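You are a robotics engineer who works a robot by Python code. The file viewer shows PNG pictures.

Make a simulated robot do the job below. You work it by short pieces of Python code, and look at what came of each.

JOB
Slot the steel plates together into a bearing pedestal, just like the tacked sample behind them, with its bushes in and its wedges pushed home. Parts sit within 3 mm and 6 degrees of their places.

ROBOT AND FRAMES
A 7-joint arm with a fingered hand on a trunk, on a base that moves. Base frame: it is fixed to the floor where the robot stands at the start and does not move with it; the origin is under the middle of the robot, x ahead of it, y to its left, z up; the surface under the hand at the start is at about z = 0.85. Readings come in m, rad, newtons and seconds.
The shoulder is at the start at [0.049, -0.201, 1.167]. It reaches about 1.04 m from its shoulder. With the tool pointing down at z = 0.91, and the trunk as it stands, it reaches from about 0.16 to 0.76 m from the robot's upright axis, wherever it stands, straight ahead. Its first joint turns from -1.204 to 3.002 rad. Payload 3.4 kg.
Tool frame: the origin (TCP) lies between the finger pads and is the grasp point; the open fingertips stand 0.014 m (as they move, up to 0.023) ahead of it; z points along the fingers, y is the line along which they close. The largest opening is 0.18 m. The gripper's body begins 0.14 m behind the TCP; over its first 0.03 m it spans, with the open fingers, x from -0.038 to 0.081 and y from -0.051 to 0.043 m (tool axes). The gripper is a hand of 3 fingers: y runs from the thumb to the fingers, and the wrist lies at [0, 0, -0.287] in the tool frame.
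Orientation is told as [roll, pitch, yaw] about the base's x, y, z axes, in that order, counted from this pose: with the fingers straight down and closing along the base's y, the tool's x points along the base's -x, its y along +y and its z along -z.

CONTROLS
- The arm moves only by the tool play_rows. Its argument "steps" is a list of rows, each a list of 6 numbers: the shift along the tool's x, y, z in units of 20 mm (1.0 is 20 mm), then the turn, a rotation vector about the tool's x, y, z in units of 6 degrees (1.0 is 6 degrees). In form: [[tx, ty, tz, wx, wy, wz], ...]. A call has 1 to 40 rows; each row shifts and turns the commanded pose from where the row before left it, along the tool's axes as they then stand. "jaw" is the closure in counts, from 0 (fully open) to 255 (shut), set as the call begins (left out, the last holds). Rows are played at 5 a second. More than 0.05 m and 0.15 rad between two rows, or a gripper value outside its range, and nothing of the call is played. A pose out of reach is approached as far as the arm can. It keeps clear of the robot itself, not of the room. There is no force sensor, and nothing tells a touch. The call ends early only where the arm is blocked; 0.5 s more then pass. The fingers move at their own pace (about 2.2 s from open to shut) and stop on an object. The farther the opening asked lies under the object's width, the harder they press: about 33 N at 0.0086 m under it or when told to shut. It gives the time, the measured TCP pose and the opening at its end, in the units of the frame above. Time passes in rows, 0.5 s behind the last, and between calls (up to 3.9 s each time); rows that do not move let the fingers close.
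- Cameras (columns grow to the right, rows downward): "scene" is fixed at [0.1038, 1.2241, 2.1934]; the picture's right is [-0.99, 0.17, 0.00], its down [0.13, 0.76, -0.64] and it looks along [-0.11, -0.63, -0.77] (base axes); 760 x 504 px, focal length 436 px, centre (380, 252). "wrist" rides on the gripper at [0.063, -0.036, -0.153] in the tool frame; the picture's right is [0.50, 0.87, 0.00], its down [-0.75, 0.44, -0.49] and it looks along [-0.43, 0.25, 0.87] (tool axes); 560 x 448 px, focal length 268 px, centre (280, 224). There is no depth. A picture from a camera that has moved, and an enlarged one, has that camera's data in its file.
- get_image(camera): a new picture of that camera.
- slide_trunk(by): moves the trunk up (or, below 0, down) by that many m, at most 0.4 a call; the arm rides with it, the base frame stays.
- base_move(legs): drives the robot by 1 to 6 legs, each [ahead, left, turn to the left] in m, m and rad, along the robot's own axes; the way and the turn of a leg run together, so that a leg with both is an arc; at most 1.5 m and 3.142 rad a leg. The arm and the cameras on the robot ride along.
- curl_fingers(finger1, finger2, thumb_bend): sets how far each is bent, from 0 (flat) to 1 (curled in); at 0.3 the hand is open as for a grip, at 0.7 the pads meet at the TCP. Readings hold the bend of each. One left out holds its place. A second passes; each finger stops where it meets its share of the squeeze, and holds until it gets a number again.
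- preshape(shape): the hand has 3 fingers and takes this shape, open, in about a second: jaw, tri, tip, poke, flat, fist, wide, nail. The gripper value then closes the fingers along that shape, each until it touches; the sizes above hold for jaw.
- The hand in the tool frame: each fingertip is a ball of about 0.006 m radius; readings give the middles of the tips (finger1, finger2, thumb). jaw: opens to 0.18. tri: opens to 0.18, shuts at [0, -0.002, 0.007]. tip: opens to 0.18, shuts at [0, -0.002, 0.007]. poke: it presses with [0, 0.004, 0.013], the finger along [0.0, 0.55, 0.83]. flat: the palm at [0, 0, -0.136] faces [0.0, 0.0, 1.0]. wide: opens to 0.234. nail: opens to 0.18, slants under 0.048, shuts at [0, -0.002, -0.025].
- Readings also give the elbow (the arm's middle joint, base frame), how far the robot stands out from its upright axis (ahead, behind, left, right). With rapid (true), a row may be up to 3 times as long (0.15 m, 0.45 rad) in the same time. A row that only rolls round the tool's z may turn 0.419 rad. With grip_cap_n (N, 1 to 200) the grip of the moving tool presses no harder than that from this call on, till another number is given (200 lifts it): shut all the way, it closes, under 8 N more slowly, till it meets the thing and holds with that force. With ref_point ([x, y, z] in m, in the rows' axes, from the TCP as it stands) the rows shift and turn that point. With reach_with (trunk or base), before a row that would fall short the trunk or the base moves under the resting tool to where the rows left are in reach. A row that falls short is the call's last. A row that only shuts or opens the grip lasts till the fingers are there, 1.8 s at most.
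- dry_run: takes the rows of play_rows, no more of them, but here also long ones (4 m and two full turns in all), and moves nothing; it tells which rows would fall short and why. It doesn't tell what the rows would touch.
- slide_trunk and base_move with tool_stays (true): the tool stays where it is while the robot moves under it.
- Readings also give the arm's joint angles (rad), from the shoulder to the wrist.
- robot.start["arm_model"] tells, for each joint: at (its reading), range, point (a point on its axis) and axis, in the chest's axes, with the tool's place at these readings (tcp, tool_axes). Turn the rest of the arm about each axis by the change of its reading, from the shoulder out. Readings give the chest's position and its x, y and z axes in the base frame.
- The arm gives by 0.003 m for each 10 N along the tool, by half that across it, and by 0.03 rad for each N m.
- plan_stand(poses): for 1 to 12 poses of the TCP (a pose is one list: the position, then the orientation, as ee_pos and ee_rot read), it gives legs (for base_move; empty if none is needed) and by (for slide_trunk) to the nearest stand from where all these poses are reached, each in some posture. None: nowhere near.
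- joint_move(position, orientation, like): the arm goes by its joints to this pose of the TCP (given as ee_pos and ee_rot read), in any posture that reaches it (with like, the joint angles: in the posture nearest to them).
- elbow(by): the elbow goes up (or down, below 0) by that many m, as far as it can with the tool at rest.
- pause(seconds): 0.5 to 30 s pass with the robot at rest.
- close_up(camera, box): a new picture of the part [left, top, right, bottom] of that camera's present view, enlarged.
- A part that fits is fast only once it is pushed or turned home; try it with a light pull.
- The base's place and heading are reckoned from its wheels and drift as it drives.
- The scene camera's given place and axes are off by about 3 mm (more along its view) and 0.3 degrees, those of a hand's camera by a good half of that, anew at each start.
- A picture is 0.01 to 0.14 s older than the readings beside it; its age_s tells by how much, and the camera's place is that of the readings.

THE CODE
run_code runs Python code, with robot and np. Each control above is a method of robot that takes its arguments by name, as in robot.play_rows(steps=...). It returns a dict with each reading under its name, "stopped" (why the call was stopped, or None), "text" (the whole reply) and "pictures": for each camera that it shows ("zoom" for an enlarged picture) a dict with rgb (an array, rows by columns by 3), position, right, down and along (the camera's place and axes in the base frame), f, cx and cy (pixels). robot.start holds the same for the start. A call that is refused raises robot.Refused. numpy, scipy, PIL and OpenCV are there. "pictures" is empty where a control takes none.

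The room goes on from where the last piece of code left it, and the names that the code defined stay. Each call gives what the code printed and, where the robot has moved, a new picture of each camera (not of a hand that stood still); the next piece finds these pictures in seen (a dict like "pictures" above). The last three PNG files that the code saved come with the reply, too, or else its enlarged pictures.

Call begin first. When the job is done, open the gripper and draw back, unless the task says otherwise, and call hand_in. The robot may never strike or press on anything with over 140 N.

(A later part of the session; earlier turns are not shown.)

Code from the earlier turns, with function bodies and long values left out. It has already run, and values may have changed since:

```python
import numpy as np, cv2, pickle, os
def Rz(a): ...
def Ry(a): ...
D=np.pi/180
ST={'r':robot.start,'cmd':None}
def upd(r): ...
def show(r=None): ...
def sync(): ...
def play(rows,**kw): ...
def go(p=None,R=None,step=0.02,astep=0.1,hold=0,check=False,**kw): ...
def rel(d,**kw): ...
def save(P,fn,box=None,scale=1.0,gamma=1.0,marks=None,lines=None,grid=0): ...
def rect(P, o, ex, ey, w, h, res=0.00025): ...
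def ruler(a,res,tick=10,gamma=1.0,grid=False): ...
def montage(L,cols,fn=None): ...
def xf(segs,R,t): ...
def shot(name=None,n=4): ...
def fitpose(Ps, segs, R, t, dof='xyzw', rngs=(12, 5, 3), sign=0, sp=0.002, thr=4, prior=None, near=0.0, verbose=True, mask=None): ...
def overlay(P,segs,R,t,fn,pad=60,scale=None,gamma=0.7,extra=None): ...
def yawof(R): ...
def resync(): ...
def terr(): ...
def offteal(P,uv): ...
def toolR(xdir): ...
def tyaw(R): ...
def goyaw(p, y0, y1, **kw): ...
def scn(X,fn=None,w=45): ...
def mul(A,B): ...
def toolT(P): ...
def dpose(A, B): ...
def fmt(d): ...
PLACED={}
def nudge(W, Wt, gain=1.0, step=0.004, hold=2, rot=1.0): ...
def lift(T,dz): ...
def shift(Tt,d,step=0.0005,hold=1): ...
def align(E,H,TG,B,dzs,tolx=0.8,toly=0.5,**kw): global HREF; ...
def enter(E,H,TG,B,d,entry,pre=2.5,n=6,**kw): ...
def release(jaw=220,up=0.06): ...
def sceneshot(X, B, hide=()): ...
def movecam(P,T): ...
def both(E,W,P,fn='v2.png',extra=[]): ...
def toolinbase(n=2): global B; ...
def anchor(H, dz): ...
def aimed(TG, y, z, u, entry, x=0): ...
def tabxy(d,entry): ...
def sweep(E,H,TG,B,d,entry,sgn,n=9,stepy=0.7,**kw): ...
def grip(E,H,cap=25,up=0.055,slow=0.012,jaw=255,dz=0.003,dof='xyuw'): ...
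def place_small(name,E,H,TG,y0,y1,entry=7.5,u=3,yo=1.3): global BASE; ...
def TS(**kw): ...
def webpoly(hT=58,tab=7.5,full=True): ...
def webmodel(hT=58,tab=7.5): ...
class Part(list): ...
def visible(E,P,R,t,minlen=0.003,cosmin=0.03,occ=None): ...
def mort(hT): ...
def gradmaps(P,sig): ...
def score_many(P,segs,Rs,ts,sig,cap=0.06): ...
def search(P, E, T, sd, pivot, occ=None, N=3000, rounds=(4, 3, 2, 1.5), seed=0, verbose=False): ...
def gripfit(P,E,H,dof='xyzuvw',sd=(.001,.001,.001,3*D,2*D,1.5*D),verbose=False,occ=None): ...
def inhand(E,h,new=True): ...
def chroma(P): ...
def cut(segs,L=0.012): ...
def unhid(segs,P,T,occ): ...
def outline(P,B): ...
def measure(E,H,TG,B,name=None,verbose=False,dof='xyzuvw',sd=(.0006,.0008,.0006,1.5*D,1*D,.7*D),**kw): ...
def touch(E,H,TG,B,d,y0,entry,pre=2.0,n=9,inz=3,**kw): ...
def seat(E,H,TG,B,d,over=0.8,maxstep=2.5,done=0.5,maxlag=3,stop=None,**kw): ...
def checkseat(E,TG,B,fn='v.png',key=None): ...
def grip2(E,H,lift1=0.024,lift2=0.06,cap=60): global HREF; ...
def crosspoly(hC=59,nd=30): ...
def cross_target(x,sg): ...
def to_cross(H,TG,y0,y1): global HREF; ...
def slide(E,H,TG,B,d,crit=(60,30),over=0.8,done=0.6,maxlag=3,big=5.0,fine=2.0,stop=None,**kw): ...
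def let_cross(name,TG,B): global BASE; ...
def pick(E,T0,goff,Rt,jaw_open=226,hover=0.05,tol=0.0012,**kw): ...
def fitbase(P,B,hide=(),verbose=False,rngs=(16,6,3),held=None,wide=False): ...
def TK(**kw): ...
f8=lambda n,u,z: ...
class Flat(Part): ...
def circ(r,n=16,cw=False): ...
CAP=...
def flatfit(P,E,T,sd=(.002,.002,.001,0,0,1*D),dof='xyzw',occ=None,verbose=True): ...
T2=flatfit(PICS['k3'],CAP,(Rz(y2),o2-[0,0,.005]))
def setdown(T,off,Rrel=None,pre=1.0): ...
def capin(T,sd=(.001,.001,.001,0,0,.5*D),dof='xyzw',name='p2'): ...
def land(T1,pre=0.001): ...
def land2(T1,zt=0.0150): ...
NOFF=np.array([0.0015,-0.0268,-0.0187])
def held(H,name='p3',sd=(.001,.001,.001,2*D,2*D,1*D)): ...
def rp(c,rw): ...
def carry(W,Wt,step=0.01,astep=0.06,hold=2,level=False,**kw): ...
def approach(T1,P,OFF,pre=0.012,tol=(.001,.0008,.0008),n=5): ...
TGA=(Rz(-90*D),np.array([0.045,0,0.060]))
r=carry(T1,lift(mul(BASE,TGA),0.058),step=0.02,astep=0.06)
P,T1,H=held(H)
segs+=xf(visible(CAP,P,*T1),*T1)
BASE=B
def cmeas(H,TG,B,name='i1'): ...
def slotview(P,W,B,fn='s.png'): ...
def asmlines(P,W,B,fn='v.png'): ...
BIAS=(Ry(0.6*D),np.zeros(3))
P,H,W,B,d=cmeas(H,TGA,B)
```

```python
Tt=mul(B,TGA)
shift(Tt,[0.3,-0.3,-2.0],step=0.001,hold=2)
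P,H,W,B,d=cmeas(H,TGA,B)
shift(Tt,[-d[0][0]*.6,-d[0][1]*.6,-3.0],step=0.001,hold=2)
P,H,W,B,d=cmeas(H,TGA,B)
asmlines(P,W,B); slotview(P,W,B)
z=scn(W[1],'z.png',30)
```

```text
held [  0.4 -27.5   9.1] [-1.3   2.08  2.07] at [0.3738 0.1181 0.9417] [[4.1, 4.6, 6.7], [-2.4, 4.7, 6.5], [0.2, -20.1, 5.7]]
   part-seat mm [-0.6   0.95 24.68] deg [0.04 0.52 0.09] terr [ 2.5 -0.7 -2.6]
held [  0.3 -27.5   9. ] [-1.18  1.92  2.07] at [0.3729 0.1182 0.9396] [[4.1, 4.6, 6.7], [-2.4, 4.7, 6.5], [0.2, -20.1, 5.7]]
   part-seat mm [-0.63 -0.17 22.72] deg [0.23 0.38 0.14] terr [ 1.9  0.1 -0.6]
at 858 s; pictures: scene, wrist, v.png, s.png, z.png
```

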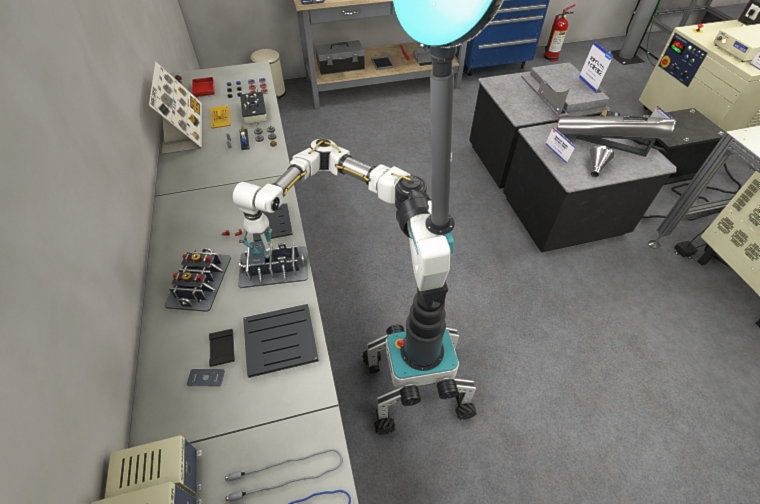

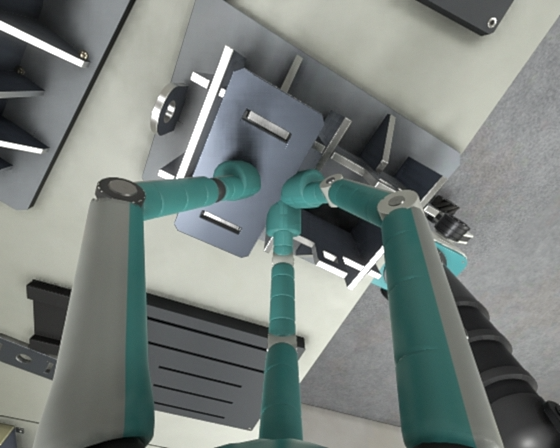

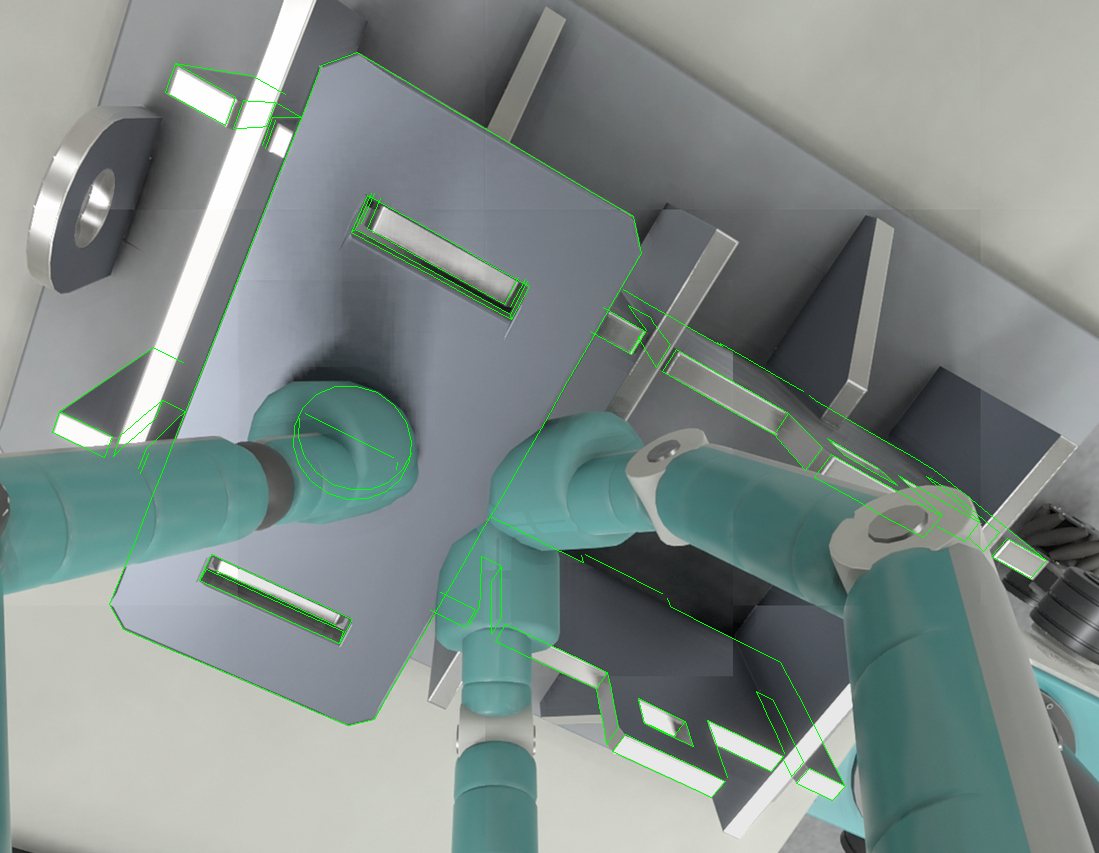

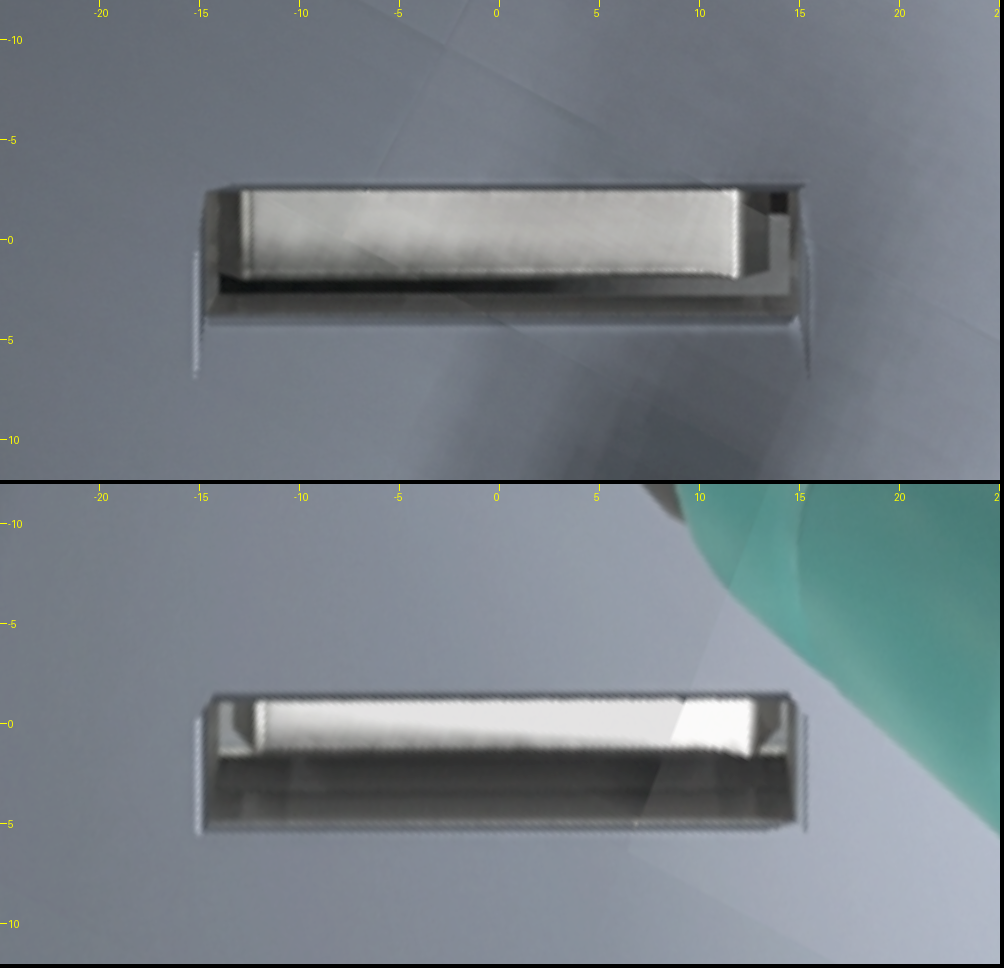

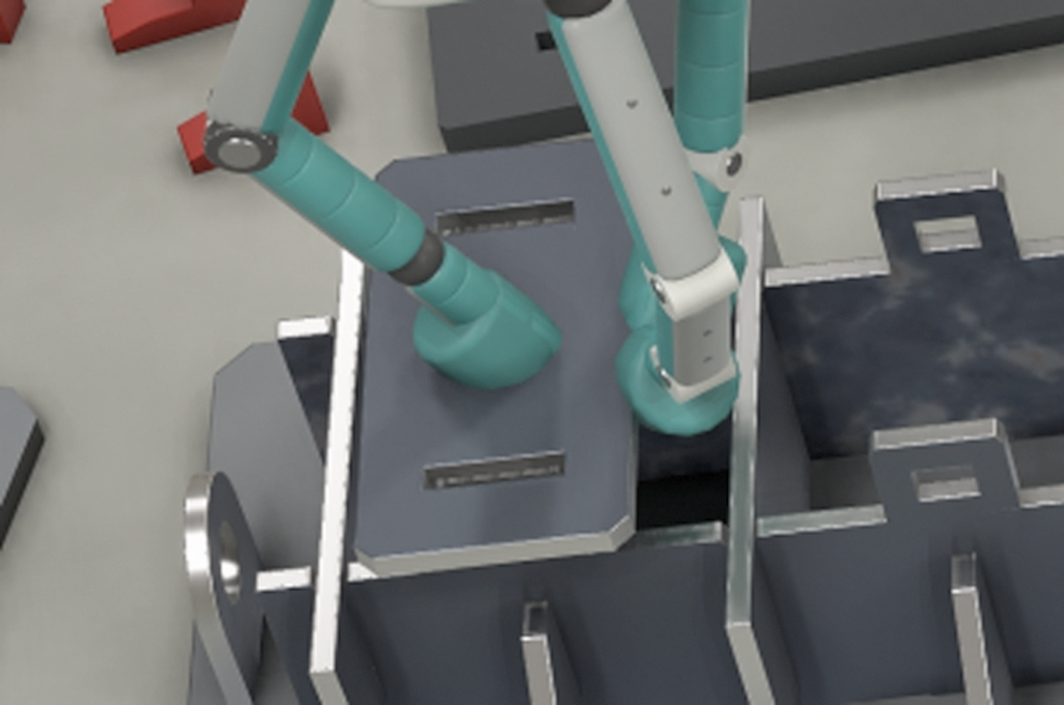

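```python
def capdown(H,TG,B,d,steps):
    for s in steps:
        z0=d[0][2]; Tt=mul(B,TG); s=min(s,z0+0.3)
        shift(Tt,[-d[0][0]*.5,-d[0][1]*.5,-s],step=0.0012,hold=2)
        P,H,W,B,d=cmeas(H,TG,B)
        if d[0][2]<0.5: print('down'); break
        if z0-d[0][2]<0.35*s or abs(d[1]).max()>2.0: print('stuck?'); break
    return P,H,W,B,d
P,H,W,B,d=capdown(H,TGA,B,d,[2.5,3,4,5])
asmlines(P,W,B); z=scn(W[1],'z.png',30)
```

```text
held [  0.4 -27.4   9. ] [-1.17 -0.26  1.79] at [0.3736 0.1182 0.9388] [[4.1, 4.6, 6.7], [-2.4, 4.7, 6.5], [0.2, -20.1, 5.7]]
   part-seat mm [ 0.34  0.11 20.66] deg [ 0.16 -1.74 -0.2 ] terr [1.5 0.4 0.3]
held [  0.5 -27.6   9.1] [-1.41  0.92  1.84] at [0.3716 0.118  0.9355] [[4.1, 4.6, 6.7], [-2.4, 4.7, 6.5], [0.2, -20.1, 5.7]]
   part-seat mm [ 0.59 -0.44 17.86] deg [-0.05 -0.61 -0.11] terr [ 1.2  0.1 -1.3]
held [ -0.2 -27.5   9.3] [-1.41  1.46  1.68] at [0.3723 0.119  0.93  ] [[4.1, 4.6, 6.7], [-2.4, 4.7, 6.5], [0.2, -20.1, 5.7]]
   part-seat mm [-1.05 -0.71 12.91] deg [-0.   -0.05 -0.31] terr [-0.1 -0.4  0.7]
held [  0.6 -27.1   8.8] [-1.08 -0.1   1.58] at [0.3719 0.1179 0.9254] [[4.1, 4.6, 6.7], [-2.4, 4.7, 6.5], [0.2, -20.1, 5.7]]
   part-seat mm [0.61 0.14 8.62] deg [ 0.26 -1.71 -0.39] terr [ 1.7 -0.  -0.6]
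at 863 s; pictures: scene, wrist, v.png, z.png
```

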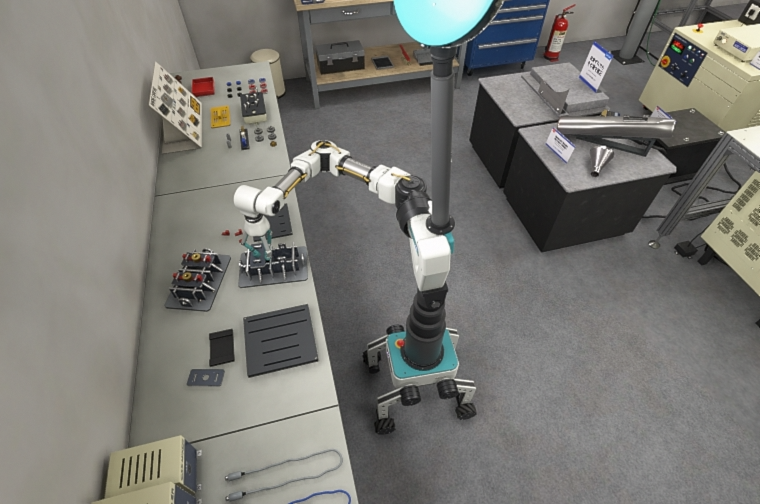

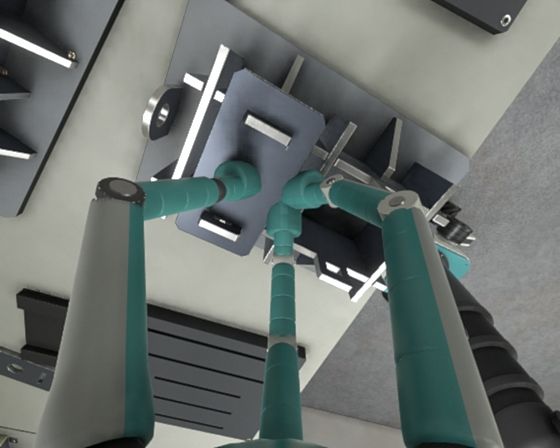

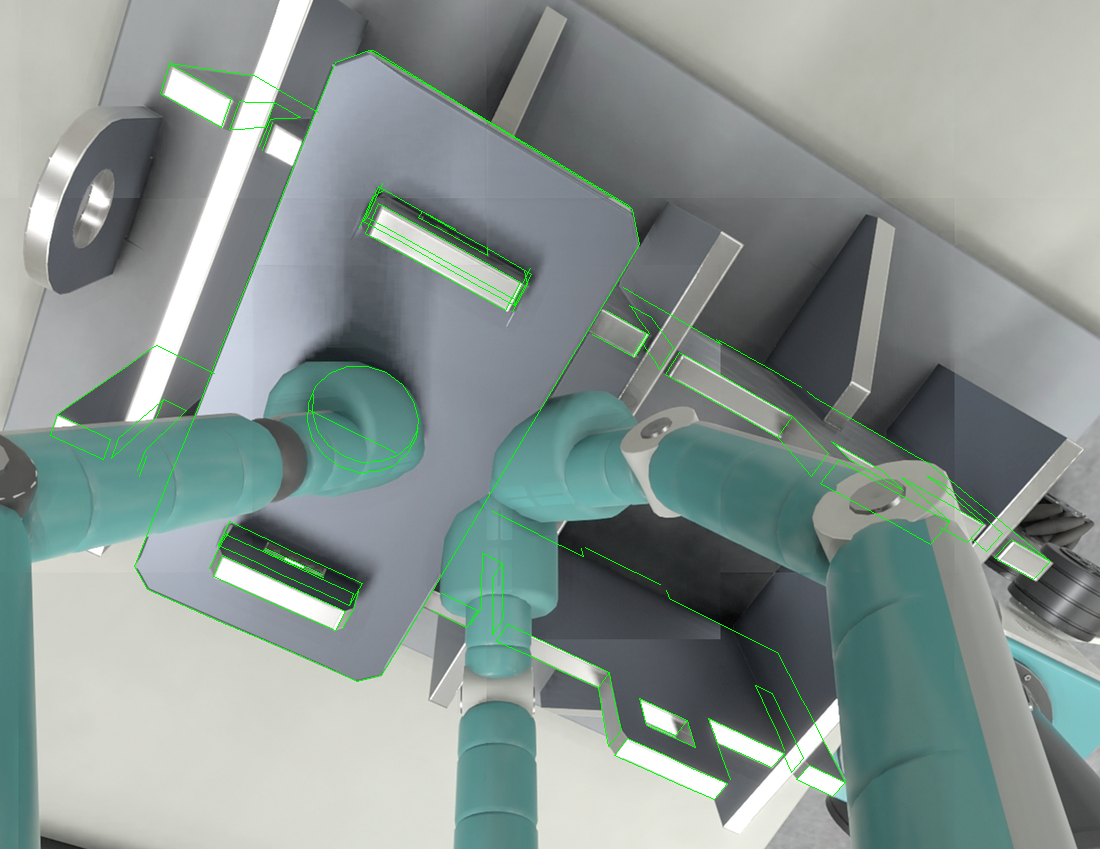

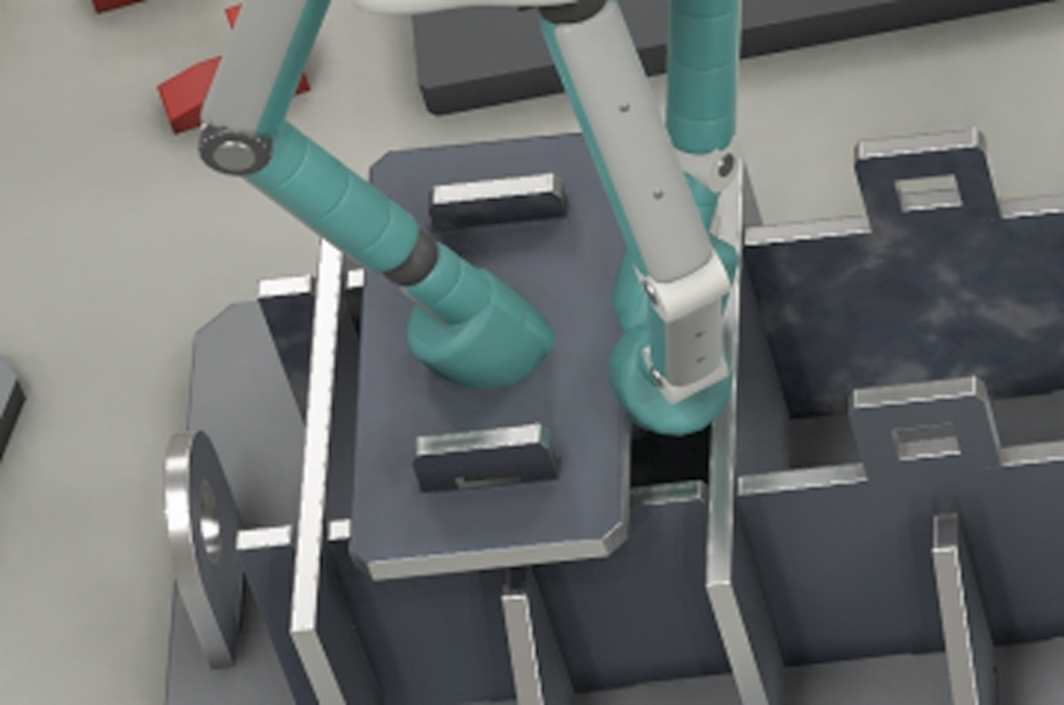

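```python
CAPF=CAP
CAPO=Flat([(-51,-28),(51,-28),(55,-24),(55,24),(51,28),(-51,28),(-55,24),(-55,-24)])
CAP=CAPO
P,H,W,B,d=cmeas(H,TGA,B)
Tt=mul(B,TGA)
for s in (4,3,2):
    s=min(s,d[0][2]+0.5)
    shift(Tt,[0,-d[0][1]*.5,-s],step=0.0012,hold=2); P,H,W,B,d=cmeas(H,TGA,B)
    if d[0][2]<0.5: break
asmlines(P,W,B); z=scn(W[1],'z.png',30)
```

```text
held [  0.5 -27.1   9. ] [-1.03 -0.12  1.55] at [0.3719 0.1181 0.9252] [[4.1, 4.6, 6.7], [-2.4, 4.7, 6.5], [0.2, -20.1, 5.7]]
   part-seat mm [0.45 0.11 8.43] deg [ 0.31 -1.73 -0.42] terr [ 1.7 -0.  -0.6]
held [  0.4 -27.1   8.9] [-0.82  0.3   1.58] at [0.3725 0.1183 0.9221] [[4.1, 4.6, 6.7], [-2.4, 4.7, 6.5], [0.2, -20.1, 5.7]]
   part-seat mm [0.52 0.13 4.82] deg [ 0.51 -1.39 -0.38] terr [ 1.1 -1.   0.3]
held [  0.3 -27.2   9. ] [-1.39  0.81  1.85] at [0.3723 0.1172 0.9191] [[4.1, 4.6, 6.7], [-2.4, 4.7, 6.5], [0.2, -20.1, 5.7]]
   part-seat mm [-0.4  -0.16  2.02] deg [ 0.01 -0.68 -0.15] terr [ 0.8  1.1 -0.1]
held [  0.5 -27.2   8.9] [-1.16  2.25  1.54] at [0.372  0.1182 0.9186] [[4.1, 4.6, 6.7], [-2.4, 4.7, 6.5], [0.2, -20.1, 5.7]]
   part-seat mm [0.25 0.05 0.65] deg [ 0.28  0.75 -0.42] terr [ 1.6 -1.   0.6]
at 866 s; pictures: scene, wrist, v.png, z.png
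```

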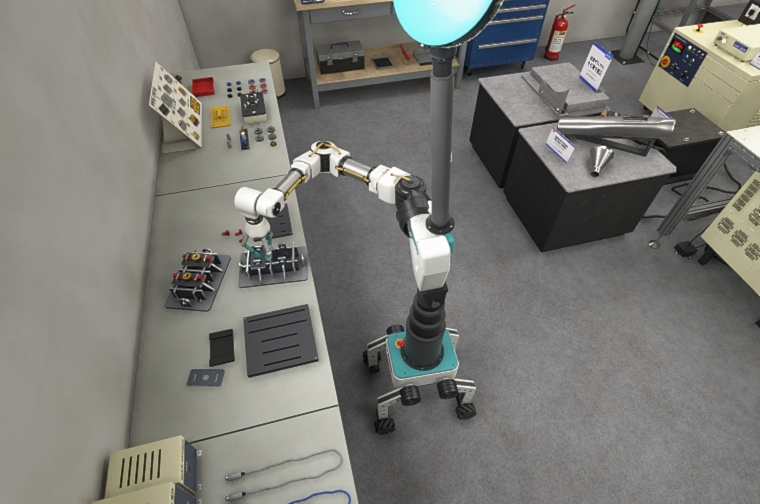

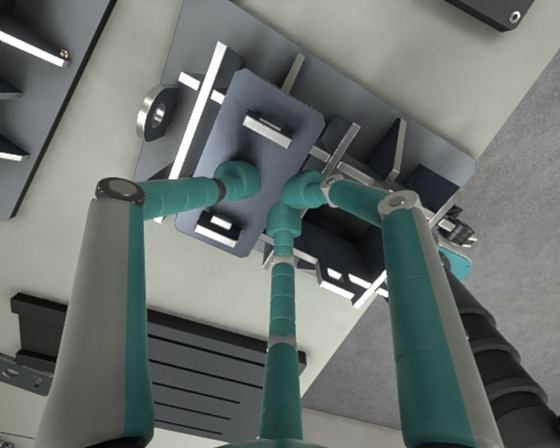

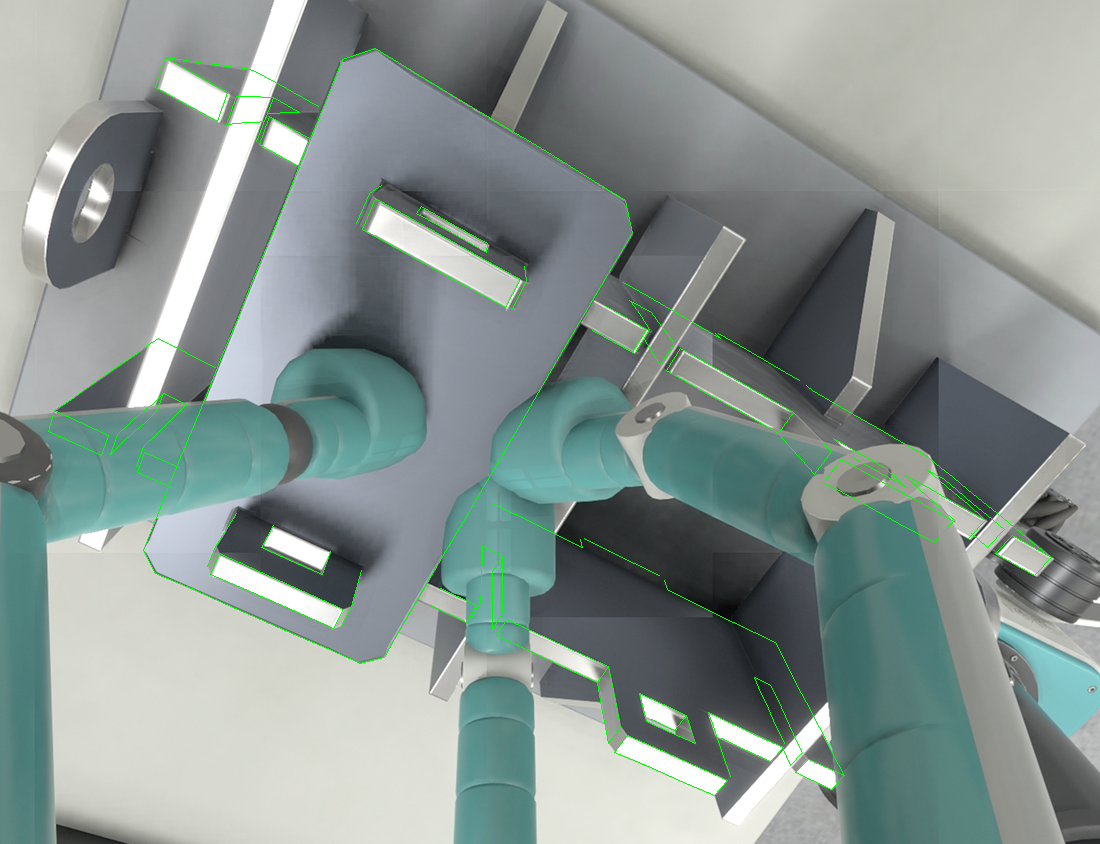

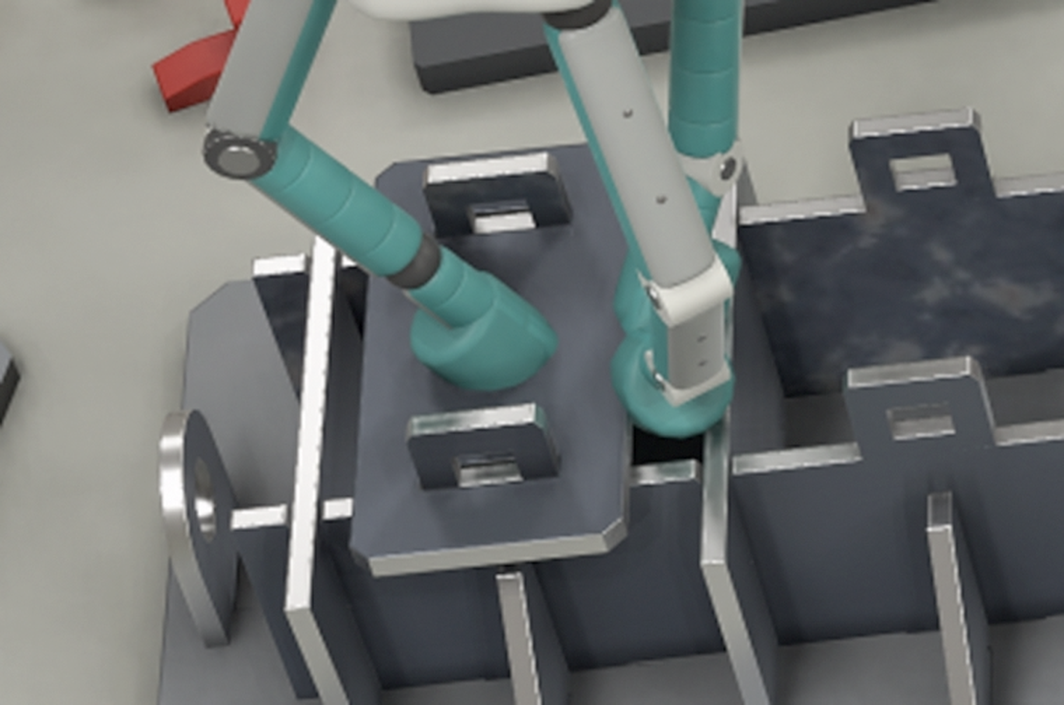

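```python
shift(Tt,[0,0,-0.8],step=0.001,hold=1)
r=upd(robot.curl_fingers(thumb_bend=0.612))
print(r['bend'],r['fingertips'],r['stopped'])
P,H,W,B,d=cmeas(H,TGA,B)
asmlines(P,W,B)
```

```text
[0.71, 0.71, 0.61] [[0.0042, -0.0004, 0.005], [-0.0026, -0.0004, 0.0058], [-0.0005, -0.0245, 0.006]] None
held [  0.5 -28.1   8.5] [-0.92  3.36  1.97] at [0.3693 0.1179 0.9172] [[4.2, -0.4, 5.0], [-2.6, -0.4, 5.8], [-0.5, -24.5, 6.0]]
   part-seat mm [-0.08 -2.76 -0.08] deg [ 0.18  1.73 -0.03] terr [-2.3  0.5 -0.6]
at 868 s; pictures: scene, wrist, v.png
```

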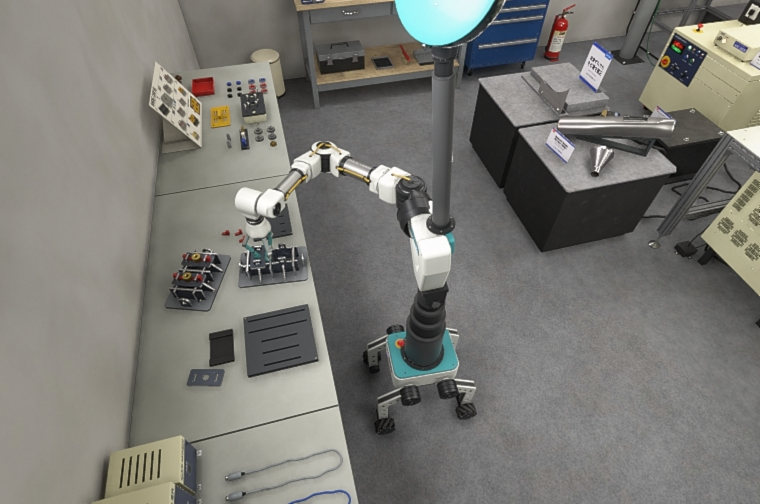

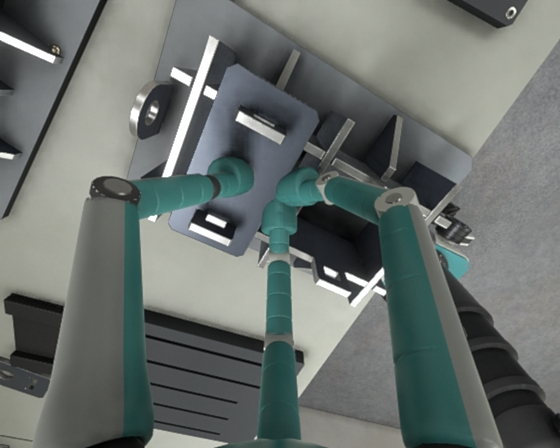

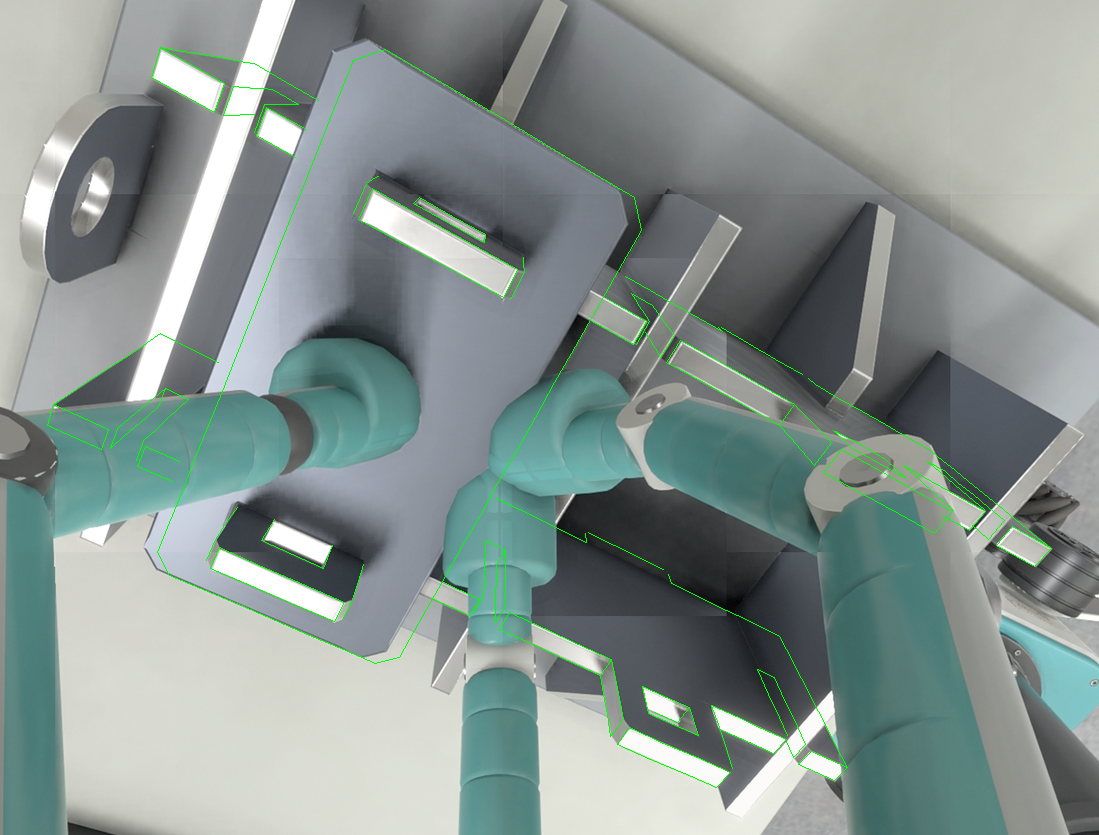

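```python
r=upd(robot.curl_fingers(finger1=0.668,finger2=0.668,thumb_bend=0.605))
print(r['bend'],r['fingertips'],r['stopped'])
P,H,W,B,d=cmeas((H[0],np.array([0.0005,-0.028,0.0088])),TGA,B)
print(B[1],yawof(B[0]),BASE[1],yawof(BASE[0]))
asmlines(P,W,B)
```

```text
[0.68, 0.66, 0.6] [[0.009, 0.0079, 0.0067], [-0.012, 0.0066, 0.0072], [0.0001, -0.0295, 0.0072]] None
held [  0.3 -28.    8. ] [-0.94  2.64  2.01] at [0.3731 0.1185 0.9173] [[9.0, 7.9, 6.7], [-12.0, 6.6, 7.2], [0.1, -29.5, 7.2]]
   part-seat mm [0.06 0.26 0.55] deg [ 0.34  1.05 -0.03] terr [ 0.2 -0.2  0.4]
[0.3278 0.12   0.8568] -1.9063759795315132 [0.3275 0.12   0.8574] -1.9324304347186394
at 870 s; pictures: scene, wrist, v.png
```

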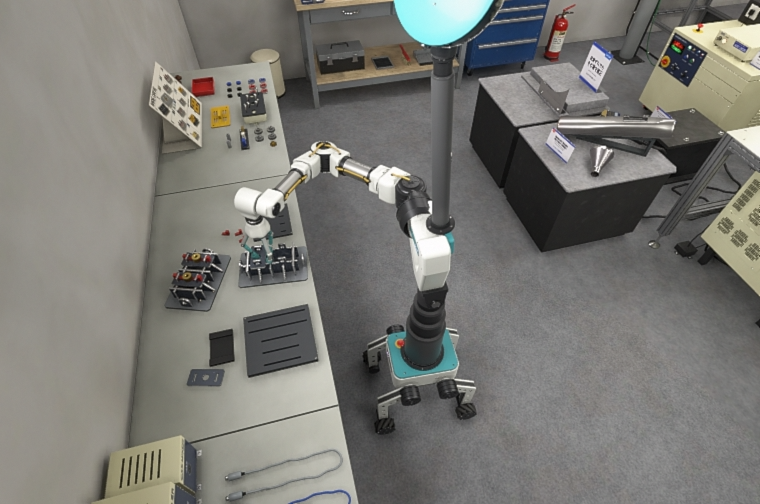

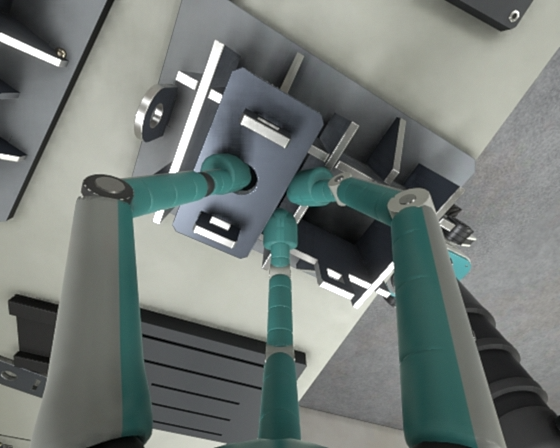

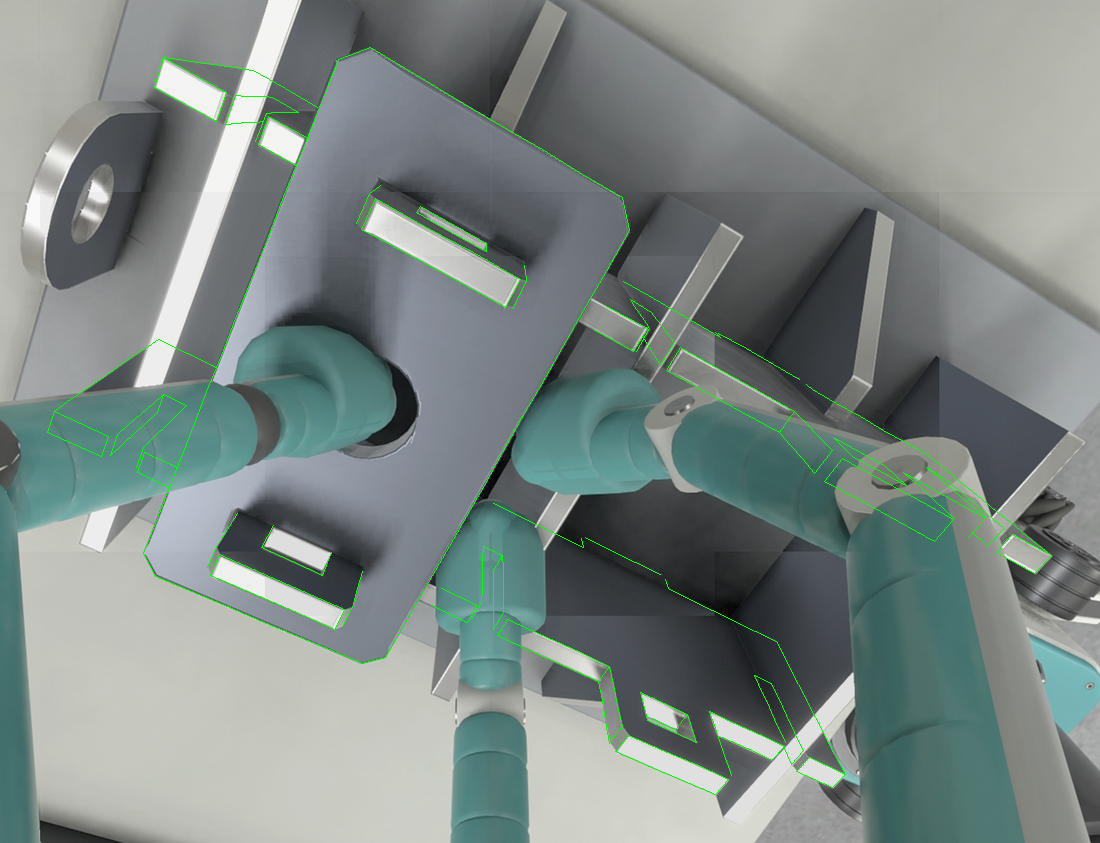

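```python
rel([0,0,0.016],step=0.003); rel([0,0,0.054],step=0.01,hold=1)
r=upd(robot.preshape(shape='jaw')); r=play([[0]*6]*2,jaw=120)
CAP=CAPF
P=shot('i5'); B=fitbase(P,B,verbose=True,held=(CAPO,mul(B,TGA))); Tt=mul(B,TGA)
W=fitpose(P,visible(CAPO,P,*Tt),*Tt,'xyzw',rngs=(6,4,3),mask=offteal,prior=[.002]*3+[.05]*3)
print('seated',fmt(dpose(W,Tt))); asmlines(P,Tt,B)
PLACED['KA']=(CAP,TGA); BASE=B
print(T2)
for yy in(-10.5,-85):
  for p in([0.56,0.575,0.83],[0.54,0.445,0.84]):
    print(yy,p,robot.plan_stand(poses=[list(p)+[0,0,yy*D]])['text'][:200])
```

```text
search 0.806 [-0.5  0.9  0.7] [-0.   0.   0.1]
fit d(mm) [-0.05 -0.12  0.06] turn° [ 0.08  0.02 -0.06] n [308, 132] inl 0.89 med 0.29
fit d(mm) [0.26 0.48 0.38] turn° [0.   0.   0.03] n [129] inl 0.94 med 0.18
seated mm [-0.48  0.24  0.38] deg [-0.   -0.    0.03]
(array([[ 0.9832,  0.1824,  0.    ],
       [-0.1824,  0.9832,  0.    ],
       [ 0.    ,  0.    ,  1.    ]]), array([0.5552, 0.546 , 0.8503]))
-10.5 [0.56, 0.575, 0.83] legs: [[0.3, 0.075, 0.0]]
by: 0.0
-10.5 [0.54, 0.445, 0.84] legs: [[0.15, 0.075, 0.0]]
by: -0.1
-85 [0.56, 0.575, 0.83] legs: [[0.3, 0.075, 0.0]]
by: 0.0
-85 [0.54, 0.445, 0.84] legs: [[0.15, 0.075, 0.0]]
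by: -0.1
at 875 s; pictures: scene, wrist, v.png
```

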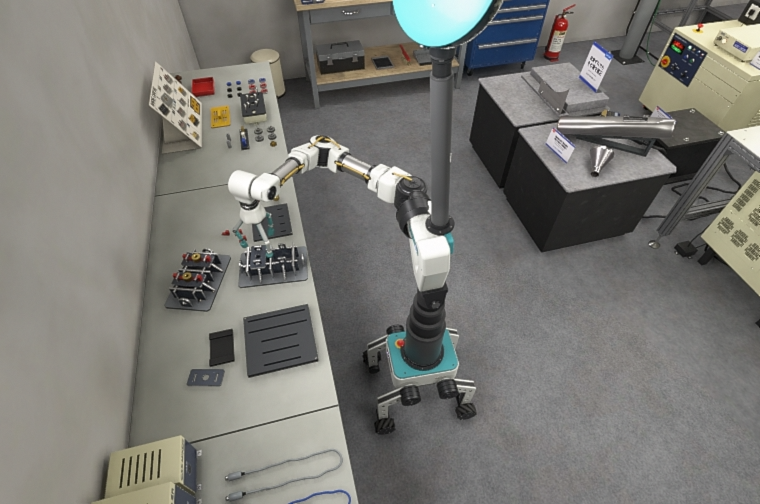

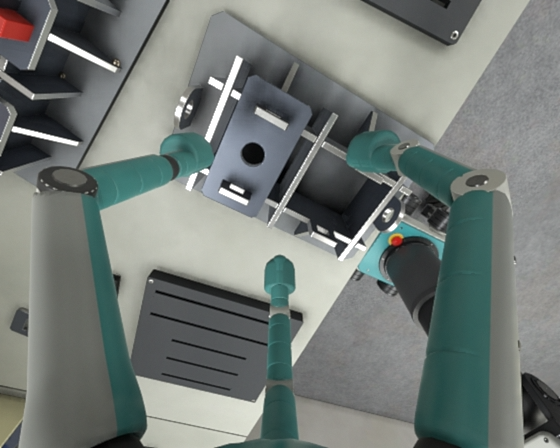

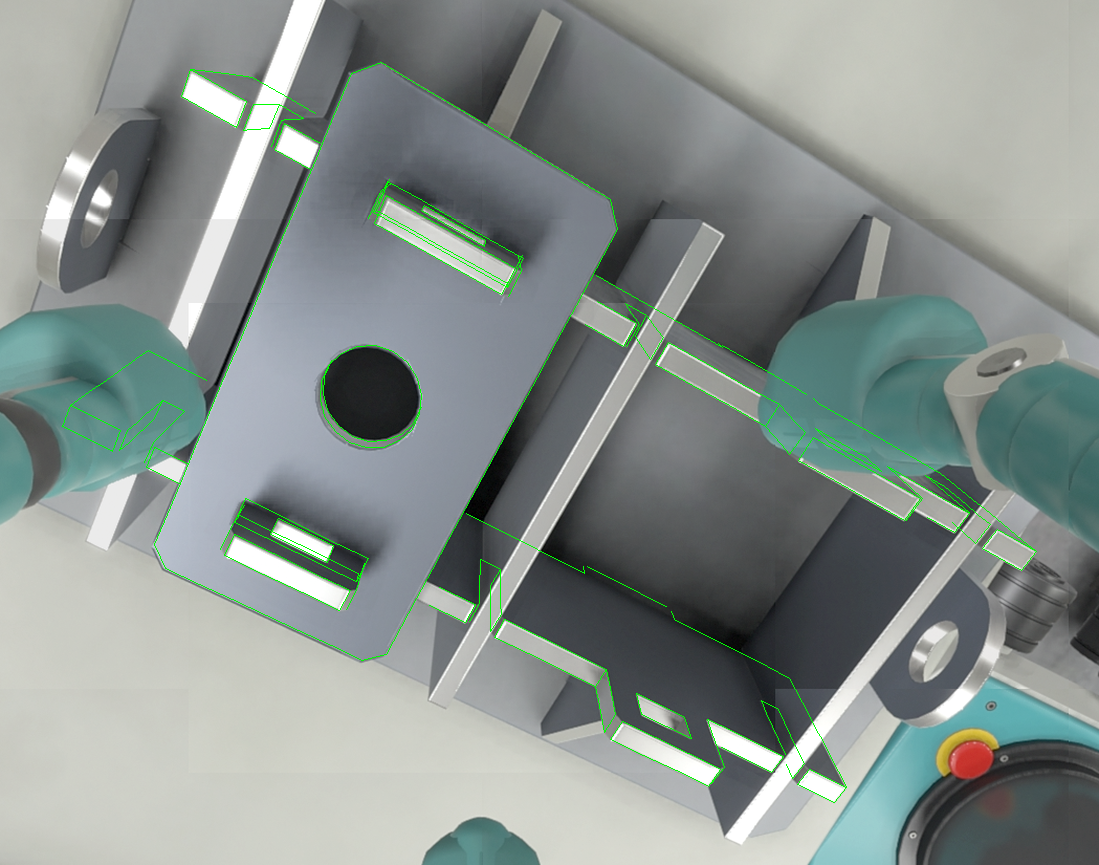

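```python
resync()
r=goyaw([0.355,0.56,1.0],tyaw(ST['cmd'][1]),-10.5); show()
r=upd(robot.base_move(legs=[[0.2,0,0]])); sync(); show(); print(r['robot x, y, heading'])
r=upd(robot.preshape(shape='nail')); r=play([[0]*6]*2,jaw=202,grip_cap_n=18)
Rt=toolR(-T2[0][:,0]); print(tyaw(Rt))
go(T2[1]-Rt@NOFF+[0,0,0.05],Rt,step=0.02,hold=2,check=True); show()
P,T2,H=capin((T2[0]@Rz(np.pi),T2[1]),sd=(.005,.005,.001,0,0,2*D)); print(T2[1],yawof(T2[0]))
overlay(P,visible(CAP,P,*T2),*T2,'v.png',pad=150)
```

```text
t 879.3 pos [0.3576 0.5598 0.9968] rpy° [ -0.11   0.06 -10.77] w 0.0957 q [ 1.84 -0.17 -1.5   1.12  1.71 -1.68 -0.08]  
t 881.5 pos [0.5575 0.5592 0.9969] rpy° [ -0.11   0.06 -10.77] w 0.0957 q [ 1.84 -0.17 -1.5   1.12  1.71 -1.68 -0.08]  
[-0.0483, 0.3532, -0.003]
-10.510683778881978
t 887.3 pos [0.5641 0.5722 0.8801] rpy° [ -0.11   0.06 -10.77] w 0.0375 q [ 1.66 -0.2  -1.59  1.1   1.58 -1.56 -0.08]  
cap in tool [  3.5 -28.7  29. ] [-0.03  0.    0.31] tool z 0.8801 cmd 0.8816 [[22.0, 12.0, -24.5], [-20.6, 12.0, -24.7], [0.2, -26.0, -25.5]]
[0.5551 0.5448 0.8514] 169.61348254732152
at 887 s; pictures: scene, wrist, v.png
```

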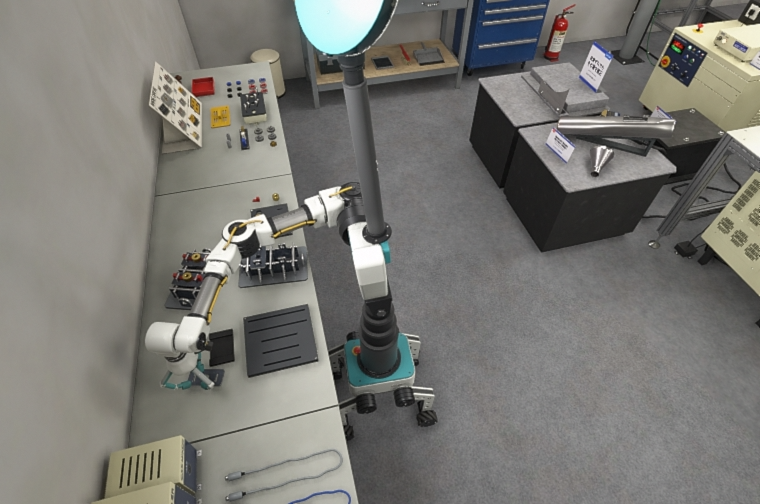

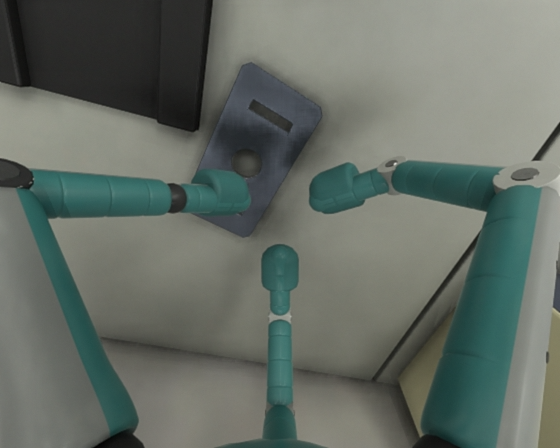

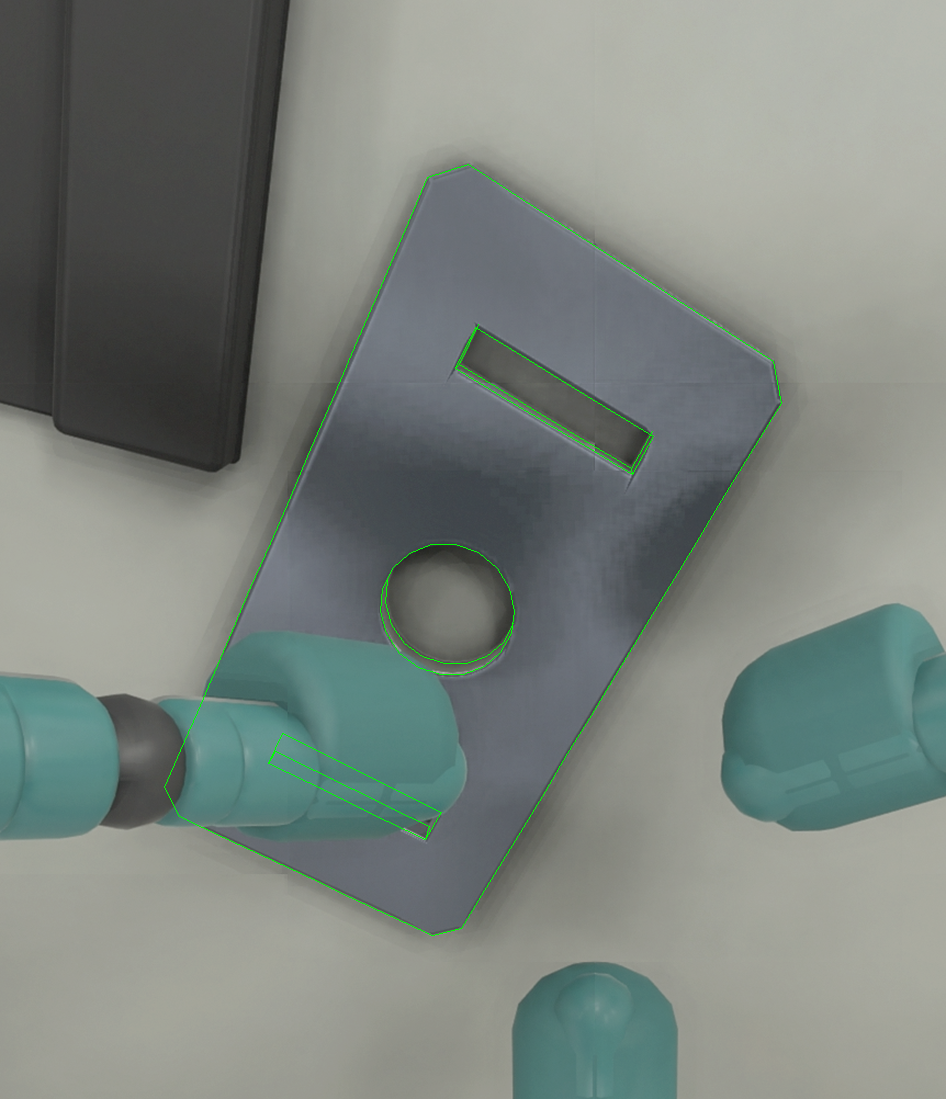

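```python
r=play([[0]*6]*1,jaw=205)
P,T2,H=approach(T2,P,NOFF+[0,0,0.002],pre=0.012,tol=(.001,.0009,.001))
e0=terr()[0][2]; tips0=np.array(ST['r']['fingertips']); print(e0)
for i in range(5):
    r=rel([0,0,-0.001],step=0.001,hold=2)
    P,T2,H=capin(T2); print(terr())
    if H[1][2]<-0.0186 or terr()[0][2]>e0+2.2 or abs(np.array(r['fingertips'])-tips0).max()>0.0007: break
r=play([[0]*6]*6,jaw=255,grip_cap_n=5)
P,T2,H=capin(T2,sd=(.002,.002,.001,0,0,1*D))
overlay(P,visible(CAP,P,*T2),*T2,'v.png',pad=150)
```

```text
cap in tool [  0.5 -27.5  -4.2] [-0.07  0.03 -0.37] tool z 0.8463 cmd 0.8479 [[20.9, 11.8, -25.0], [-20.9, 12.4, -24.9], [0.0, -24.2, -24.9]]
cap in tool [  0.6 -26.5 -12.7] [-0.1   0.01 -0.13] tool z 0.8369 cmd 0.8393 [[20.9, 11.8, -25.0], [-20.9, 12.4, -24.9], [0.0, -24.2, -24.9]]
cap in tool [  0.1 -26.9 -16.7] [-0.    0.09 -0.2 ] tool z 0.8354 cmd 0.8357 [[20.9, 11.8, -25.0], [-20.9, 12.4, -24.9], [0.0, -24.2, -24.9]]
cap in tool [  1.3 -26.8 -16.8] [-0.01  0.12 -0.21] tool z 0.8332 cmd 0.8357 [[20.9, 11.8, -25.0], [-20.9, 12.4, -24.9], [0.0, -24.2, -24.9]]
-2.5
cap in tool [  1.5 -26.7 -18. ] [-0.01  0.11 -0.22] tool z 0.8335 cmd 0.8347 [[20.9, 11.8, -25.0], [-20.9, 12.4, -24.9], [0.0, -24.2, -24.9]]
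(array([-1.3,  0.7, -1.2]), array([-0.03,  0.18,  0.01]))
cap in tool [  1.6 -26.6 -18.6] [-0.06  0.06 -0.22] tool z 0.8332 cmd 0.8337 [[20.9, 11.8, -25.0], [-20.9, 12.4, -24.9], [0.0, -24.2, -24.9]]
(array([-0.4,  1.4, -0.5]), array([-0.05,  0.07,  0.01]))
cap in tool [  1.6 -26.3 -18.8] [-0.1   0.04 -0.21] tool z 0.8330 cmd 0.8327 [[20.9, 11.8, -25.0], [-20.9, 12.4, -24.9], [0.0, -24.2, -24.9]]
(array([-0.5,  1.2,  0.3]), array([-0.05,  0.07,  0.01]))
cap in tool [  1.2 -27.7 -19.1] [-0.19  0.08 -0.88] tool z 0.8313 cmd 0.8327 [[4.4, 5.9, -25.2], [-8.4, 5.9, -27.4], [-0.5, -20.8, -25.9]]
at 897 s; pictures: scene, wrist, v.png
```

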